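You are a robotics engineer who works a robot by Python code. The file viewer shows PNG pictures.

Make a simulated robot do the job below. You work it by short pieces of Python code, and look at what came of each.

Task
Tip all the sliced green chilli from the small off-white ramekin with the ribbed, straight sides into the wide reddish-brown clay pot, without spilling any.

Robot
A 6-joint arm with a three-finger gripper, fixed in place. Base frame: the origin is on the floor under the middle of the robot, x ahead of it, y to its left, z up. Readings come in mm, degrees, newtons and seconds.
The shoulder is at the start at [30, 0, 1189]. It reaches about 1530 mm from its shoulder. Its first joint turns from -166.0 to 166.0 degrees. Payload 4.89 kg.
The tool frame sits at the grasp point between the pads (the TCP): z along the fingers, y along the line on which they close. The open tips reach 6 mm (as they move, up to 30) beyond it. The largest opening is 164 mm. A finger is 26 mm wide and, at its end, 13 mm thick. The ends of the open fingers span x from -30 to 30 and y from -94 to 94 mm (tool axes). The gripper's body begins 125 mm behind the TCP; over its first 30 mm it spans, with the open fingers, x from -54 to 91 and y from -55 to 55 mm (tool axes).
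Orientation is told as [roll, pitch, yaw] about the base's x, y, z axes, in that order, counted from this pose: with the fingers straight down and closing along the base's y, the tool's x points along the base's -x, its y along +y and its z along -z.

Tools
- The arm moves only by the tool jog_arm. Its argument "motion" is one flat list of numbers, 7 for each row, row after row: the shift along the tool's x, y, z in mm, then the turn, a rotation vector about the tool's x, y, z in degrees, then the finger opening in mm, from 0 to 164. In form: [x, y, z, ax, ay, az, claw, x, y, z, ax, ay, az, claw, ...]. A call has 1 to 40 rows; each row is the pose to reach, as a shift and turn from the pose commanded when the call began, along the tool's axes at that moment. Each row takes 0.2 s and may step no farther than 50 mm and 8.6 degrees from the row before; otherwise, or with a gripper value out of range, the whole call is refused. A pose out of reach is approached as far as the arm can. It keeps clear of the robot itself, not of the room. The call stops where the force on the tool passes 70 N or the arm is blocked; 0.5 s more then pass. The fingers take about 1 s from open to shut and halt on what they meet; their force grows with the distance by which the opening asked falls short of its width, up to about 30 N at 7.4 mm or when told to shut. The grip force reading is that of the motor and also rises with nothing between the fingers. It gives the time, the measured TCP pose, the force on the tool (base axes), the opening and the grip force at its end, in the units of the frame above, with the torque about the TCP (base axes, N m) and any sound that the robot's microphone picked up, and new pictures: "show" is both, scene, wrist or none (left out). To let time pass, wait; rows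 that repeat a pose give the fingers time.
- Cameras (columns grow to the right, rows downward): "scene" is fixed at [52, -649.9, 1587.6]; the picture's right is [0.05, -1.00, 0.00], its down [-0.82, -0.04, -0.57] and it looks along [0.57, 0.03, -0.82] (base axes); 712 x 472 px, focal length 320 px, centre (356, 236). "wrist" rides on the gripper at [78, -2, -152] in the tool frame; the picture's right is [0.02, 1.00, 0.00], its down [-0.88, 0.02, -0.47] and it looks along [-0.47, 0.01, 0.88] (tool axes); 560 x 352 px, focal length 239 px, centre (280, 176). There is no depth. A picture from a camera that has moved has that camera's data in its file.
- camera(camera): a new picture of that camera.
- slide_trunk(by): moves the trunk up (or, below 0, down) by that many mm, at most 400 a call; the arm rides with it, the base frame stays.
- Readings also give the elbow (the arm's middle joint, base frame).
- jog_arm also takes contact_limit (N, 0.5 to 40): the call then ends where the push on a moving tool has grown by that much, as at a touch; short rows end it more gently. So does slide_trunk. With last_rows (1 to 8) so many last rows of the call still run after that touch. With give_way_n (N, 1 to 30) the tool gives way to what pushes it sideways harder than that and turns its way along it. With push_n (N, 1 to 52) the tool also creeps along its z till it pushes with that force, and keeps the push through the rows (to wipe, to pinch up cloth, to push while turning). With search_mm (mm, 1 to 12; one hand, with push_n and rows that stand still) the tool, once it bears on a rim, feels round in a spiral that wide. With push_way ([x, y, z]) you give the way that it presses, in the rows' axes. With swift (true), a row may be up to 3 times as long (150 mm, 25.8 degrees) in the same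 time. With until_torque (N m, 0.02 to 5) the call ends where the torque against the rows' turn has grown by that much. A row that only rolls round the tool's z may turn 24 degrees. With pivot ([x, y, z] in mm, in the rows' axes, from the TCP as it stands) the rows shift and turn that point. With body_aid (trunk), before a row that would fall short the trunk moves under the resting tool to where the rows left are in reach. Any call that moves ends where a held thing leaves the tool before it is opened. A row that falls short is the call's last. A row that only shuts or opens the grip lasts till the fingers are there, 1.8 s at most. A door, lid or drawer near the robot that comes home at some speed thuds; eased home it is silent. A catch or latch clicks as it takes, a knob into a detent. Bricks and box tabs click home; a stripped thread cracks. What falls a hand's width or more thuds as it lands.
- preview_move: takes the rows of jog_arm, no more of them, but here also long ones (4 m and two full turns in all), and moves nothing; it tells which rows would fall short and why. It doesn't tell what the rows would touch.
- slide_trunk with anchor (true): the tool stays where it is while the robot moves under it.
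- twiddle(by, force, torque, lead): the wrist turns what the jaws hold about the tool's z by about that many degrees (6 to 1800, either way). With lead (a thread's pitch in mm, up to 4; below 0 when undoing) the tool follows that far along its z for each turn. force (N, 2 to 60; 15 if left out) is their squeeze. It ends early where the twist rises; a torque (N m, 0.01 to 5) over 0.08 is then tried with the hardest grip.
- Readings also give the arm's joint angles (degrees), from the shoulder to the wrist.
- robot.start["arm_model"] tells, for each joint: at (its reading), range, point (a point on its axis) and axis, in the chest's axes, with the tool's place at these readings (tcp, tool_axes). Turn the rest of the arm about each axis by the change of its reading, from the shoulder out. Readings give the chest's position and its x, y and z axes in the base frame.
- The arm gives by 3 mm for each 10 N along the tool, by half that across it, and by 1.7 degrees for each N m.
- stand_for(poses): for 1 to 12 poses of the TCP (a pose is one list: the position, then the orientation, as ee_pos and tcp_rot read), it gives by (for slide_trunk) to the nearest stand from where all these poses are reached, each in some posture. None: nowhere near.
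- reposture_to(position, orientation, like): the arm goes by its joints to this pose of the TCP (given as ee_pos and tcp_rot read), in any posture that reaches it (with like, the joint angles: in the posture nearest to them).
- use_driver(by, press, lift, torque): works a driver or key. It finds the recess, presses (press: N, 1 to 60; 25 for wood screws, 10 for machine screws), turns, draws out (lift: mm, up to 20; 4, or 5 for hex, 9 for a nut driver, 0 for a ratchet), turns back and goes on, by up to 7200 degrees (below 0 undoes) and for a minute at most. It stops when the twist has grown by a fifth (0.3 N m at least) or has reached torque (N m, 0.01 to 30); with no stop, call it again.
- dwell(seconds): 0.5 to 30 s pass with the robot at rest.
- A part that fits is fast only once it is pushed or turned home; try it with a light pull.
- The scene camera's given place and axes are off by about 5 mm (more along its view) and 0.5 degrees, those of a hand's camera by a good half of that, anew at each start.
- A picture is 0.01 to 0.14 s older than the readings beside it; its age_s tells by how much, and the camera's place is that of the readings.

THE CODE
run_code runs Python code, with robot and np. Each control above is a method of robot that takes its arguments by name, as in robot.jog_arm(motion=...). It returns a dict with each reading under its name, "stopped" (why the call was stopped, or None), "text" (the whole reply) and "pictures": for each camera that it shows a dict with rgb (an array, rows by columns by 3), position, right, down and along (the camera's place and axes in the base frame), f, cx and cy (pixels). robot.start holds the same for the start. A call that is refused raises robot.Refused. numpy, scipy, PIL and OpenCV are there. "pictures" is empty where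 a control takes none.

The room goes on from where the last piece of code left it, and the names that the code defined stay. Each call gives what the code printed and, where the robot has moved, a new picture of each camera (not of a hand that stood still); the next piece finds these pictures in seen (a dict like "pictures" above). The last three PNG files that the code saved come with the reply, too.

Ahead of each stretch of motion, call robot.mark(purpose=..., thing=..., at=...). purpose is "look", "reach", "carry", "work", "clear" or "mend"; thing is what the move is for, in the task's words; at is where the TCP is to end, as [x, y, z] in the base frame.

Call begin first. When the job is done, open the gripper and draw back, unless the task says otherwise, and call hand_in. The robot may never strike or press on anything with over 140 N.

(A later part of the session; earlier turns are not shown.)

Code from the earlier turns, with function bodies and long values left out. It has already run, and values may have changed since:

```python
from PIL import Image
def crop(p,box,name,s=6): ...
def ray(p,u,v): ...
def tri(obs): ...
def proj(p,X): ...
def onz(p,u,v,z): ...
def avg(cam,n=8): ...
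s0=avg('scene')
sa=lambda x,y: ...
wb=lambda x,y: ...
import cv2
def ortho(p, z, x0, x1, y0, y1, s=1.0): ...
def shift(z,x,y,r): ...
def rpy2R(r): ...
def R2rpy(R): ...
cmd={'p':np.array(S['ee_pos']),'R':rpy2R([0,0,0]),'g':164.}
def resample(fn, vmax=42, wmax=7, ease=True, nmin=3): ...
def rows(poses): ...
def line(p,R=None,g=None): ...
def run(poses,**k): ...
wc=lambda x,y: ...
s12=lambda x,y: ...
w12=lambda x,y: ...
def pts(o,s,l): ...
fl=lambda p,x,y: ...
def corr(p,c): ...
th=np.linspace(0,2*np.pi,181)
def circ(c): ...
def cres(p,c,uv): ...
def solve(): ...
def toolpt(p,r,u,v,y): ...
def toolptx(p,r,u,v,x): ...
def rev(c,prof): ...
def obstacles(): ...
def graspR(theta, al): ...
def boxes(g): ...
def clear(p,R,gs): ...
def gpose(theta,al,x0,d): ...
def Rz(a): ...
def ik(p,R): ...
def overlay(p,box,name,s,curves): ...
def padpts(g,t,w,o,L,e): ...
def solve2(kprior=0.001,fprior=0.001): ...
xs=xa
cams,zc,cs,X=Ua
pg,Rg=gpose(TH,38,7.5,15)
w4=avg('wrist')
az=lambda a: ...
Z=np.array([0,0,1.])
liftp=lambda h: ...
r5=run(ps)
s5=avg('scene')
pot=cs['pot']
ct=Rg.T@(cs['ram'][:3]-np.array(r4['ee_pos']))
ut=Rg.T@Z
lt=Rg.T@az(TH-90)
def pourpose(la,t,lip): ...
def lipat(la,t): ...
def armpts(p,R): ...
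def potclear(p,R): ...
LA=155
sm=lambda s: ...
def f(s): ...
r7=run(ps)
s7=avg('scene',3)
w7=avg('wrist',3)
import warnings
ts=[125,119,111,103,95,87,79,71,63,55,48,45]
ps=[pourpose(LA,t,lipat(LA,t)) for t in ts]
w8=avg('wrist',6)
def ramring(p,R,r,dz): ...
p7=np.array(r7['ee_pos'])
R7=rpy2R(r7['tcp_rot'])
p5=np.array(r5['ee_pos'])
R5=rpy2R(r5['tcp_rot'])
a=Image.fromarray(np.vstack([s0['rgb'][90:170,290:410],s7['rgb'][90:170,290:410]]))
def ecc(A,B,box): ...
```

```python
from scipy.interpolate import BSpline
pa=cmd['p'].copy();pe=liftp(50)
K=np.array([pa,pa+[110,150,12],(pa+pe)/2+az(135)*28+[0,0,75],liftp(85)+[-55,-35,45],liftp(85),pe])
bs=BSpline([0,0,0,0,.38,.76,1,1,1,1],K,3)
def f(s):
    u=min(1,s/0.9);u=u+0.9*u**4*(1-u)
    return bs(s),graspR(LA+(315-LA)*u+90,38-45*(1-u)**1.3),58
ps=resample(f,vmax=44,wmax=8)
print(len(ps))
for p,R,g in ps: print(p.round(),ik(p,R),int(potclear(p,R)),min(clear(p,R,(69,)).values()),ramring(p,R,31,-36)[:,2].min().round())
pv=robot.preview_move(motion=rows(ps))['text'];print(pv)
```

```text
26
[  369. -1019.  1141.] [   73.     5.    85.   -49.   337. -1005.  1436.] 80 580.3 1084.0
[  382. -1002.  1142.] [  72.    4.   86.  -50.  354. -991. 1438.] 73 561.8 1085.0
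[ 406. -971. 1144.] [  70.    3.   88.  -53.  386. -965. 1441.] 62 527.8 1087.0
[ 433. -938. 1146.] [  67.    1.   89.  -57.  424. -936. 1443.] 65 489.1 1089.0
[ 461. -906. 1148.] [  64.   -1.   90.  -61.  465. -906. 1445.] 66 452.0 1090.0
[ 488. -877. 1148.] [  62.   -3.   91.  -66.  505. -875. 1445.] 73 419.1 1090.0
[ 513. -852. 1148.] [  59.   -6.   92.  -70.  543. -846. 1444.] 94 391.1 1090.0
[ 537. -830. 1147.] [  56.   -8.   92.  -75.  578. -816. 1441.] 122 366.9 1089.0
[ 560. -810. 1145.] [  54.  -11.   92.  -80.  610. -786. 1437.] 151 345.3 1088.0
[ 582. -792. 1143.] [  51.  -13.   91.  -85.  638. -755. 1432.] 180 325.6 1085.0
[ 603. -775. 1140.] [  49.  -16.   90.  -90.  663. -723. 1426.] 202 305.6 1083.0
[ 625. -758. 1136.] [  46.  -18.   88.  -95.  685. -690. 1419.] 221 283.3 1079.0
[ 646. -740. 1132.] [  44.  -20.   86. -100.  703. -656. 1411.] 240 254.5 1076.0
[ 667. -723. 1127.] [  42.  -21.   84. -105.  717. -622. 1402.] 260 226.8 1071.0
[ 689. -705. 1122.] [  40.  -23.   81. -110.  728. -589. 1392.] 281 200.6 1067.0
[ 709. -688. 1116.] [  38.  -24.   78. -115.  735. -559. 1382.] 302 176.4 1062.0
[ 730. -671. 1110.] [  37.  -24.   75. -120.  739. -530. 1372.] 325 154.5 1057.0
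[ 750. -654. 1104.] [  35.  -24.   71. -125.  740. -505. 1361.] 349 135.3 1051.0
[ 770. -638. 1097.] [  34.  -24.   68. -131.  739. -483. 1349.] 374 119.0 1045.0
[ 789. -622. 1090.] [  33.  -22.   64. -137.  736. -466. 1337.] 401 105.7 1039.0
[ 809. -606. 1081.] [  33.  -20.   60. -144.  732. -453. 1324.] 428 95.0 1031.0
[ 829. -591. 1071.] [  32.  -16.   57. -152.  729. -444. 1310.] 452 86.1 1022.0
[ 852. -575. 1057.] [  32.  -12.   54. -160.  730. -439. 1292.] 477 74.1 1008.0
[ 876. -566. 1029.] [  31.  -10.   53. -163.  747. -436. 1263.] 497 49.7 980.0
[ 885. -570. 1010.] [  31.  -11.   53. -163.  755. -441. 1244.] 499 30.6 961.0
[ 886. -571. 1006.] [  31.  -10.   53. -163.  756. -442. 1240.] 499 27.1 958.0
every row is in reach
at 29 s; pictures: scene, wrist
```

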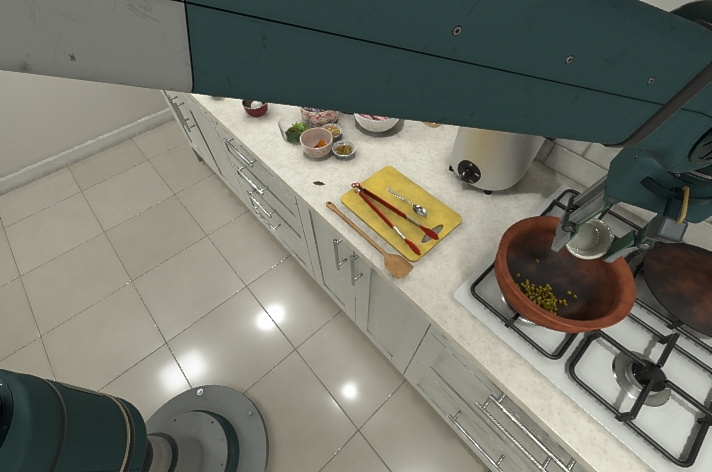

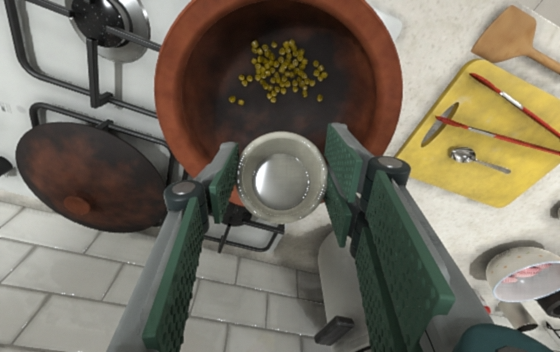

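```python
robot.mark(purpose='carry',thing='emptied ramekin, back to its place',at=[float(x) for x in pg.round()])
r9=run(ps)
s9=avg('scene',4);w9=avg('wrist',6)
p9=np.array(r9['ee_pos']);R9=rpy2R(r9['tcp_rot'])
overlay(corr(w9,xs[:6]),(140,30,420,280),'a.png',5,[circ(cs[n])[::3] for n in cs if n not in('pot','ram')]+[ramring(p9,R9,32.7,0)[::3]])
crop(s9,(420,170,712,440),'b.png',5)
```

```text
time_s: 34.3
ee_pos: [886.4, -570.7, 1005.6]
tcp_rot: [-0.3, 37.8, 134.7]
wrist_force: [-0.1, -0.5, -1.7]
wrist_torque: [-0.02, 0.0, 0.0]
opening: 68.9
grip_force: 27.7
joint angles: [31.2, 39.9, 0.0, 137.4, -10.5, 53.4, -162.4]
elbow: [351.6, -195.6, 1646.0]
joints allow a turn about the tool's z of: [330.0, -10.0]
trunk travel left (down, up): [-236.0, 154.0]
chest position: [0.2, 0.0, 1188.4]
chest axes: [[1.0, 0.0, 0.0001], [0.0, 1.0, -0.0001], [-0.0001, 0.0001, 1.0]]
cmd [ 885.6 -571.1 1006.4] [ -0.  38. 135.]
at 34 s; pictures: scene, wrist, a.png, b.png
```

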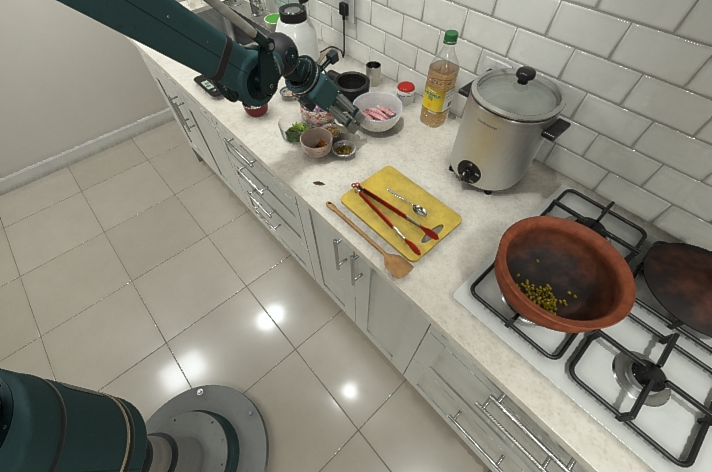

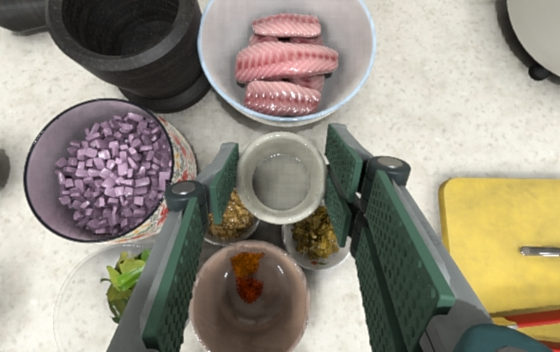

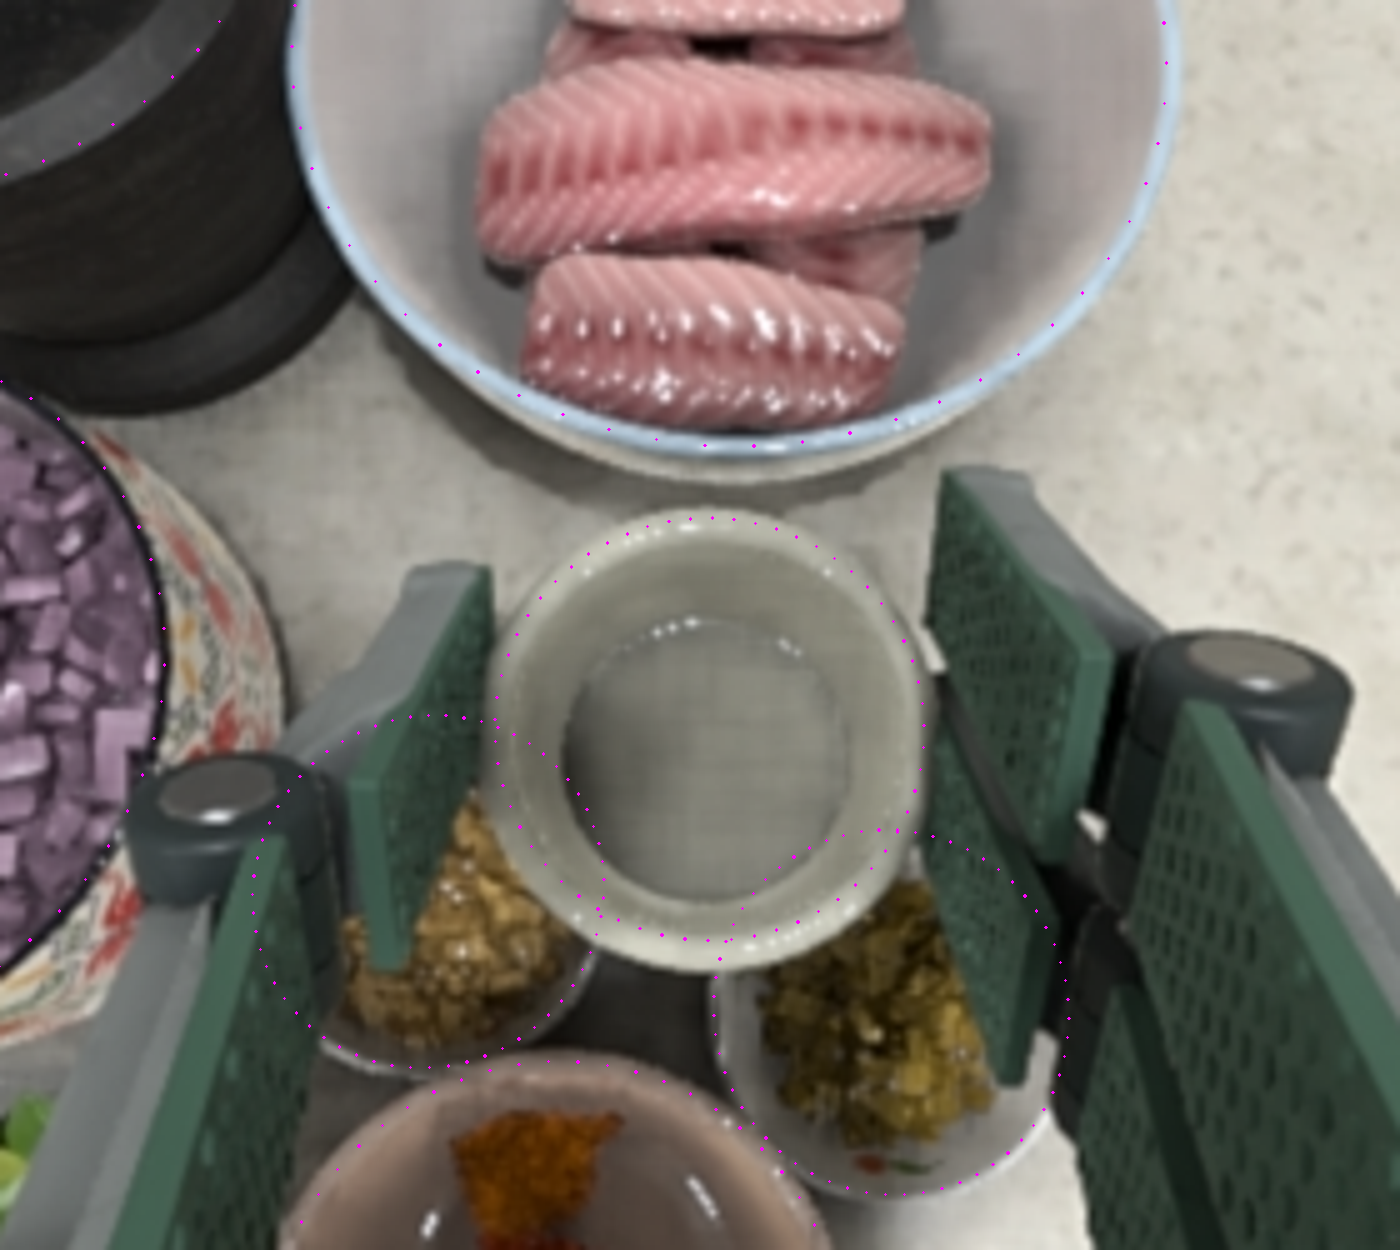

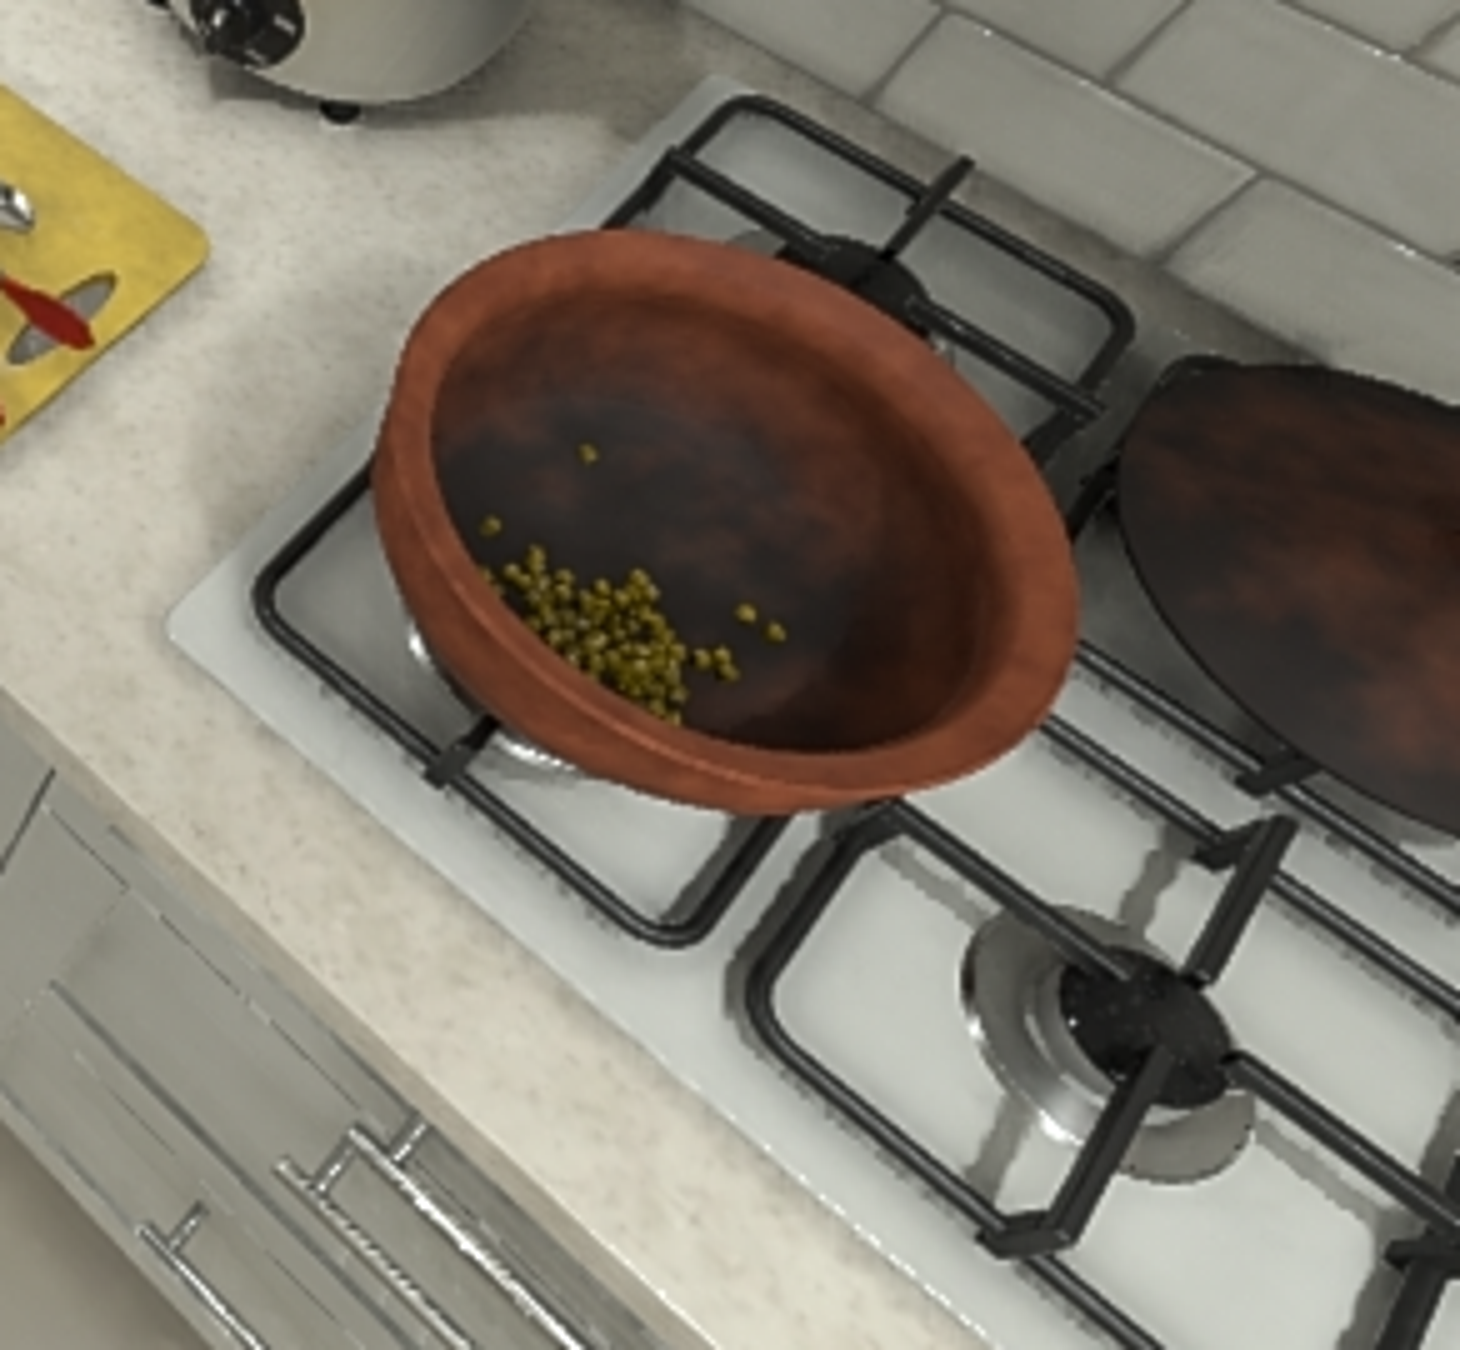

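```python
ps=[(liftp(h),Rg,58) for h in (46,42,38,34,30,25.5,21,16,11,7,3.5,1)]+[(pg-0.7*Z,Rg,58)]
r10=run(ps,contact_limit=4)
w10=avg('wrist',6)
print('vs grasp view',ecc(w4,w10,(170,10,400,110)),ecc(w4,w10,(290,235,335,305)),ecc(w4,w10,(205,235,255,275)))
crop(w10,(140,30,420,280),'a.png',5)
```

```text
time_s: 37.1
ee_pos: [894.3, -582.2, 957.2]
tcp_rot: [-0.3, 37.8, 134.6]
wrist_force: [0.4, 0.0, 3.2]
wrist_torque: [0.09, 0.04, -0.02]
opening: 68.9
grip_force: 28.1
joint angles: [31.6, 44.3, 0.0, 140.2, -10.1, 53.4, -162.9]
elbow: [382.3, -218.2, 1611.7]
joints allow a turn about the tool's z of: [330.0, -10.0]
trunk travel left (down, up): [-236.0, 154.0]
chest position: [0.1, 0.0, 1188.4]
chest axes: [[1.0, 0.0, 0.0002], [0.0, 1.0, -0.0001], [-0.0002, 0.0001, 1.0]]
cmd [ 894.2 -583.4  955.7] [ -0.  38. 135.]
vs grasp view [0.45 0.39] [ 1.81 -0.08] [1.91 0.52]
at 37 s; pictures: scene, wrist, a.png
```

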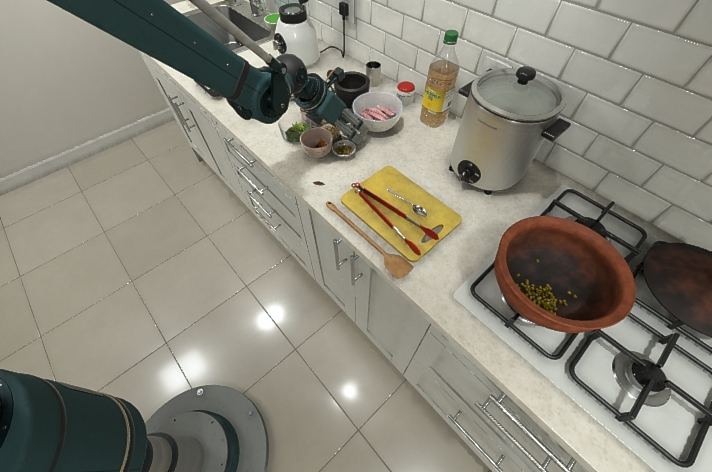

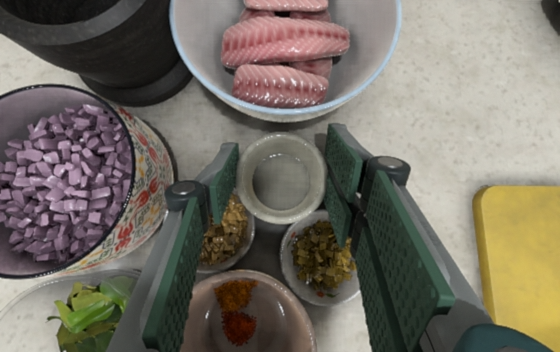

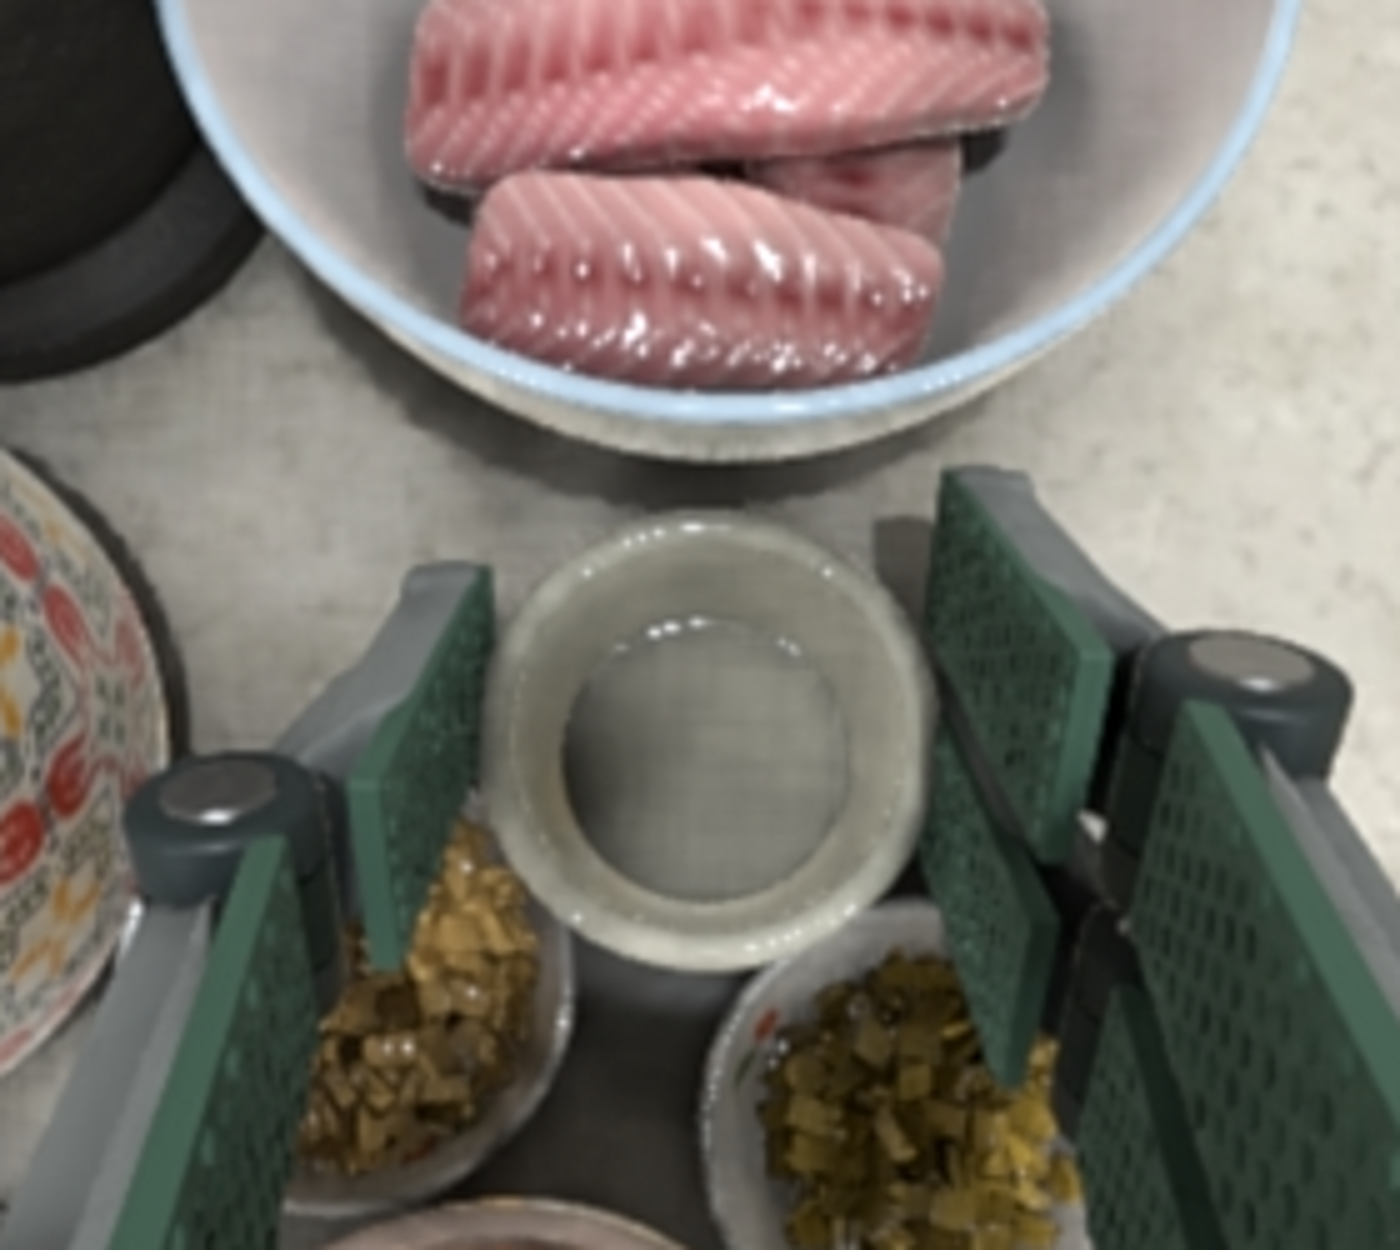

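```python
pc=cmd['p'].copy();back=az(135)*np.sin(np.radians(19))+Z*np.cos(np.radians(19))
pe=pc+170*back
robot.mark(purpose='clear',thing='emptied ramekin',at=[float(x) for x in pe.round()])
r11=run([(pc,Rg,82)])
if r11['opening']>79:
    r12=run([(pc+k*back,Rg,82) for k in (3,11,25,46,76,110,142,163,170)])
    s12_=avg('scene',6);w12_=avg('wrist',6)
    overlay(corr(w12_,xs[:6]),(140,60,420,310),'a.png',5,[circ(cs[n])[::4] for n in cs if n!='pot'])
    crop(s12_,(0,0,712,472),'b.png',2)
    print('ram',ecc(s0,s12_,(340,122,364,142)),'front',ecc(s0,s12_,(333,145,357,160)),'white',ecc(s0,s12_,(360,100,388,122)),'pot',ecc(s0,s12_,(490,210,640,260)))
```

```text
time_s: 38.2
ee_pos: [894.3, -582.1, 957.2]
tcp_rot: [-0.3, 37.8, 134.7]
wrist_force: [-0.7, 0.1, 0.1]
mean force: [0.13, -0.05, 0.08]
wrist_torque: [0.03, -0.01, 0.0]
opening: 81.7
grip_force: 0.0
joint angles: [31.6, 44.3, 0.0, 140.2, -10.2, 53.4, -162.9]
elbow: [385.5, -218.0, 1612.4]
joints allow a turn about the tool's z of: [330.0, -10.0]
trunk travel left (down, up): [-236.0, 154.0]
chest position: [0.3, -0.1, 1188.4]
chest axes: [[1.0, 0.0, 0.0], [0.0, 1.0, 0.0], [0.0, 0.0, 1.0]]
cmd [ 894.2 -583.4  955.7] [ -0.  38. 135.]
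time_s: 40.5
ee_pos: [854.9, -543.0, 1115.8]
tcp_rot: [0.1, 38.0, 135.1]
wrist_force: [0.0, -0.2, -0.3]
wrist_torque: [0.02, -0.02, 0.01]
opening: 81.7
grip_force: 0.0
joint angles: [30.7, 29.5, 0.0, 130.3, -10.9, 53.5, -162.2]
elbow: [280.2, -149.2, 1702.6]
joints allow a turn about the tool's z of: [330.0, -10.0]
trunk travel left (down, up): [-236.0, 154.0]
chest position: [0.3, -0.2, 1188.3]
chest axes: [[1.0, 0.0, 0.0], [0.0, 1.0, 0.0001], [0.0, -0.0001, 1.0]]
cmd [ 855.1 -544.3 1116.4] [ -0.  38. 135.]
ram [-0.27 -0.19] front [-0.07  0.11] white [0.   0.01] pot [-0.02 -0.01]
at 40 s; pictures: scene, wrist, a.png, b.png
```

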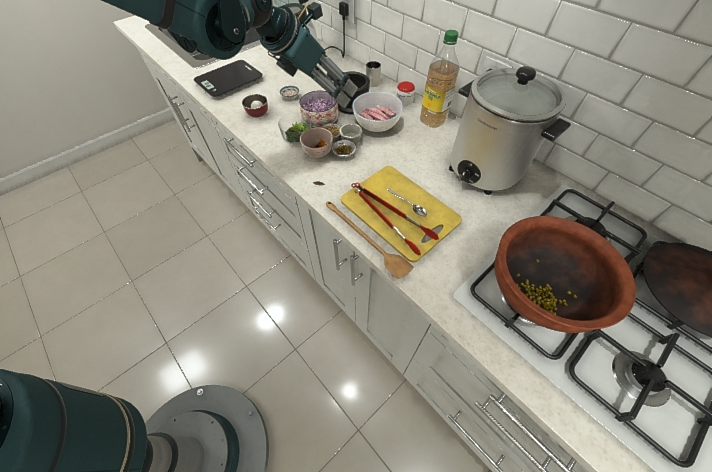

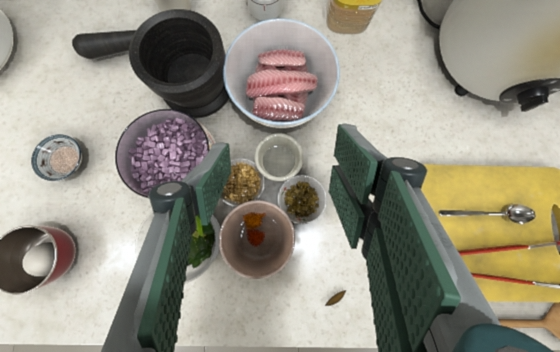

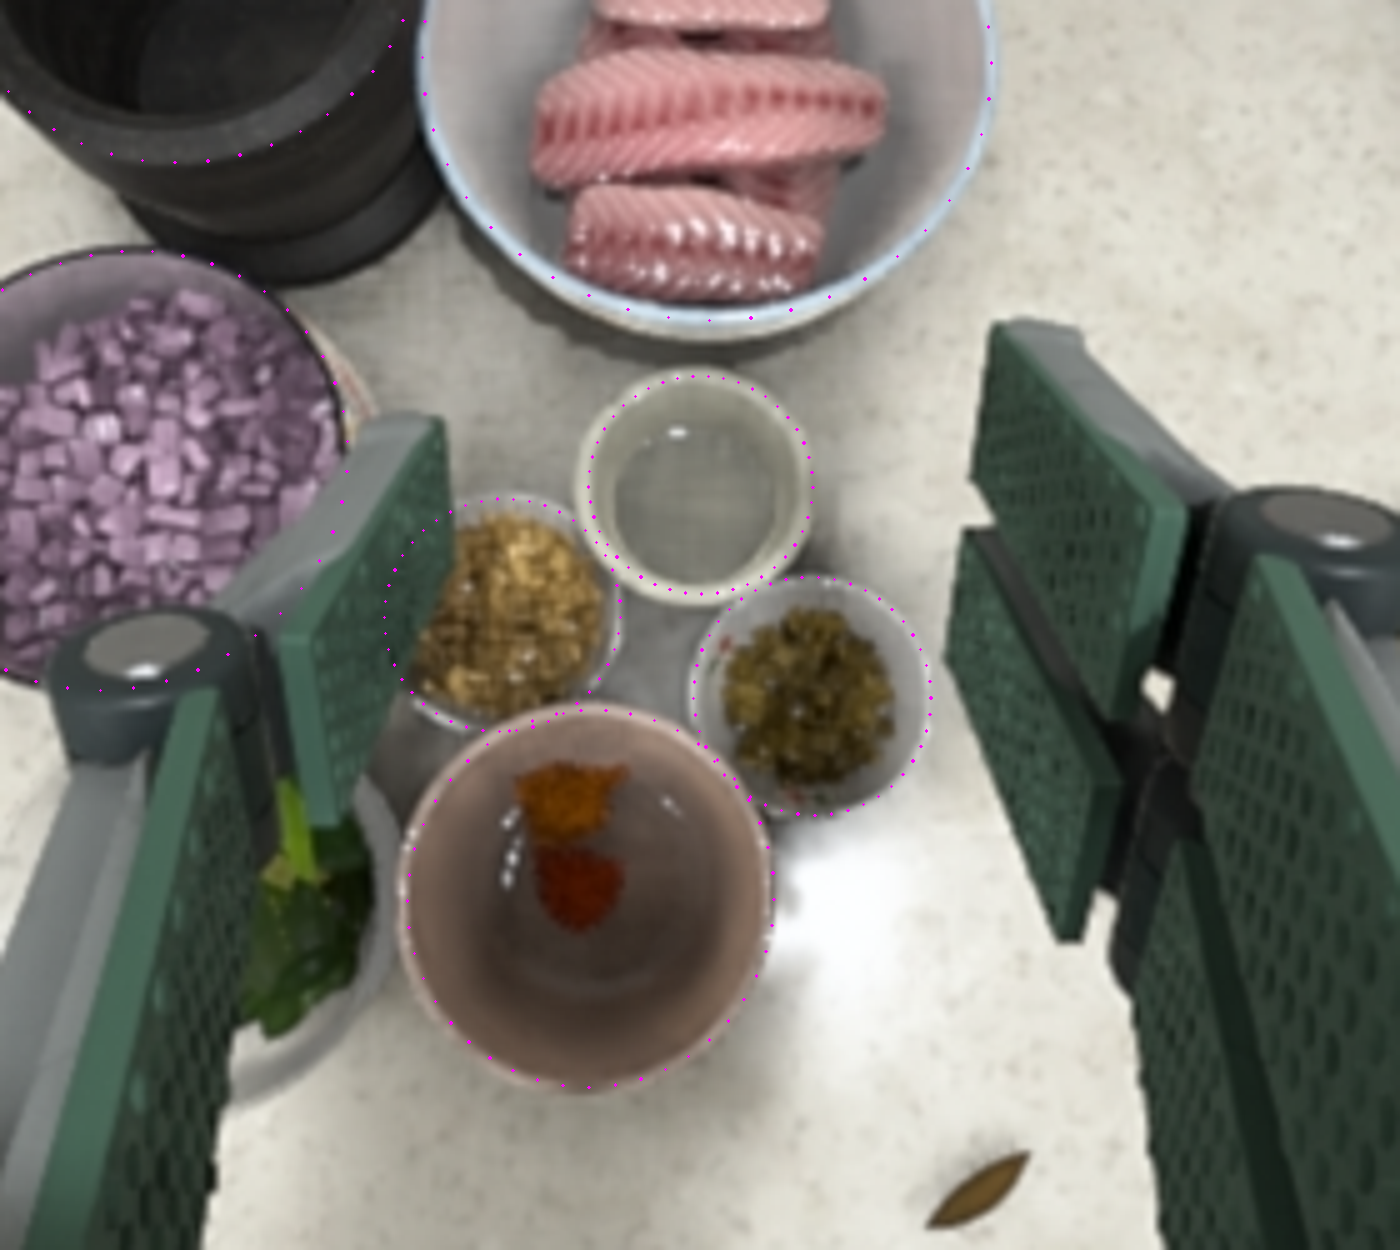

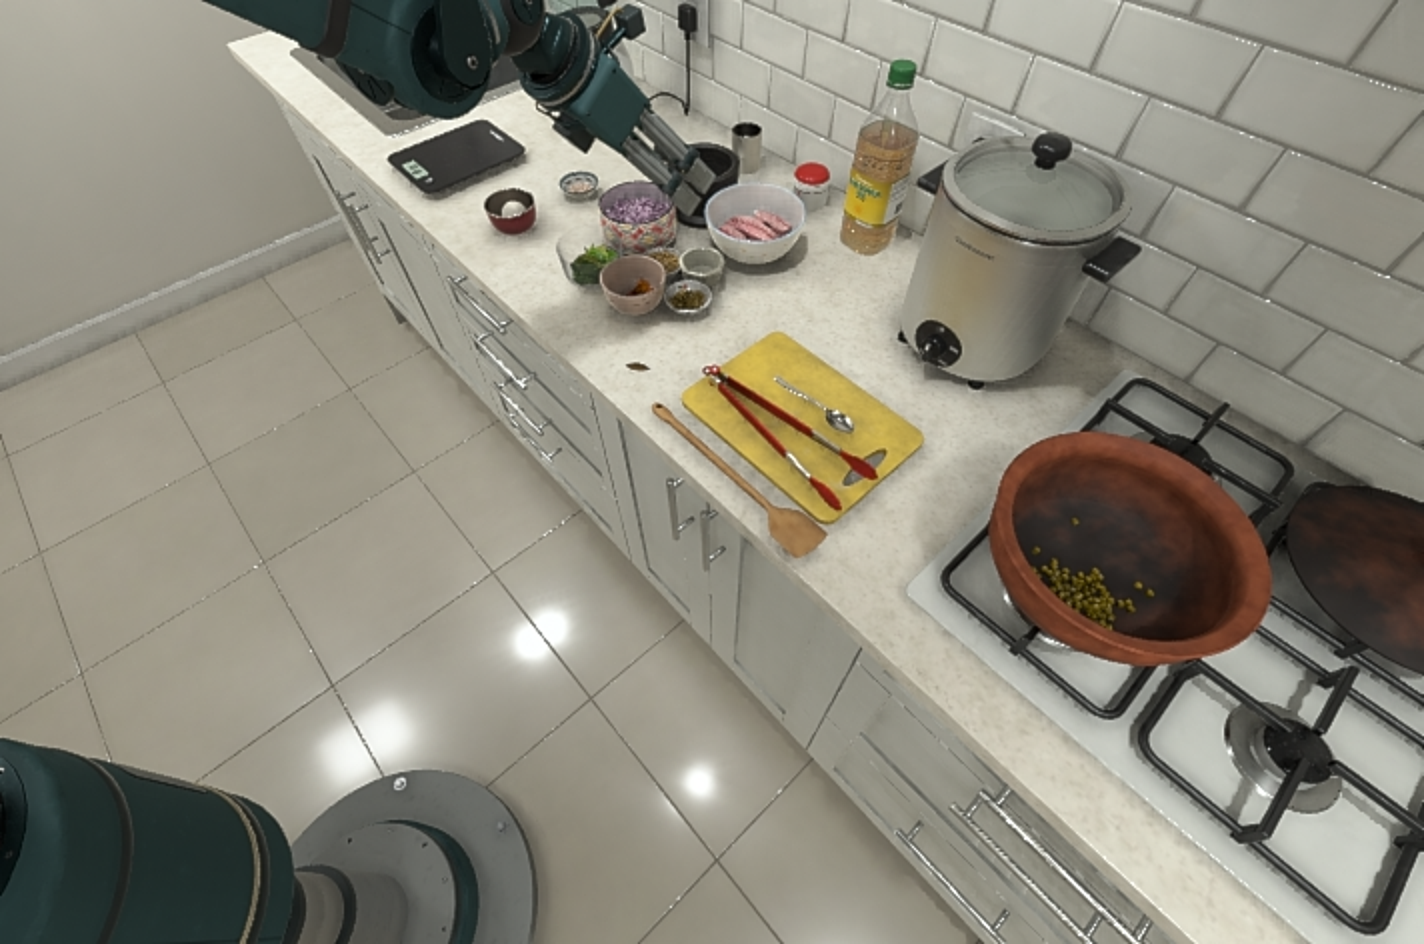

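Request:
hand_in()

```text
Handed in.
```

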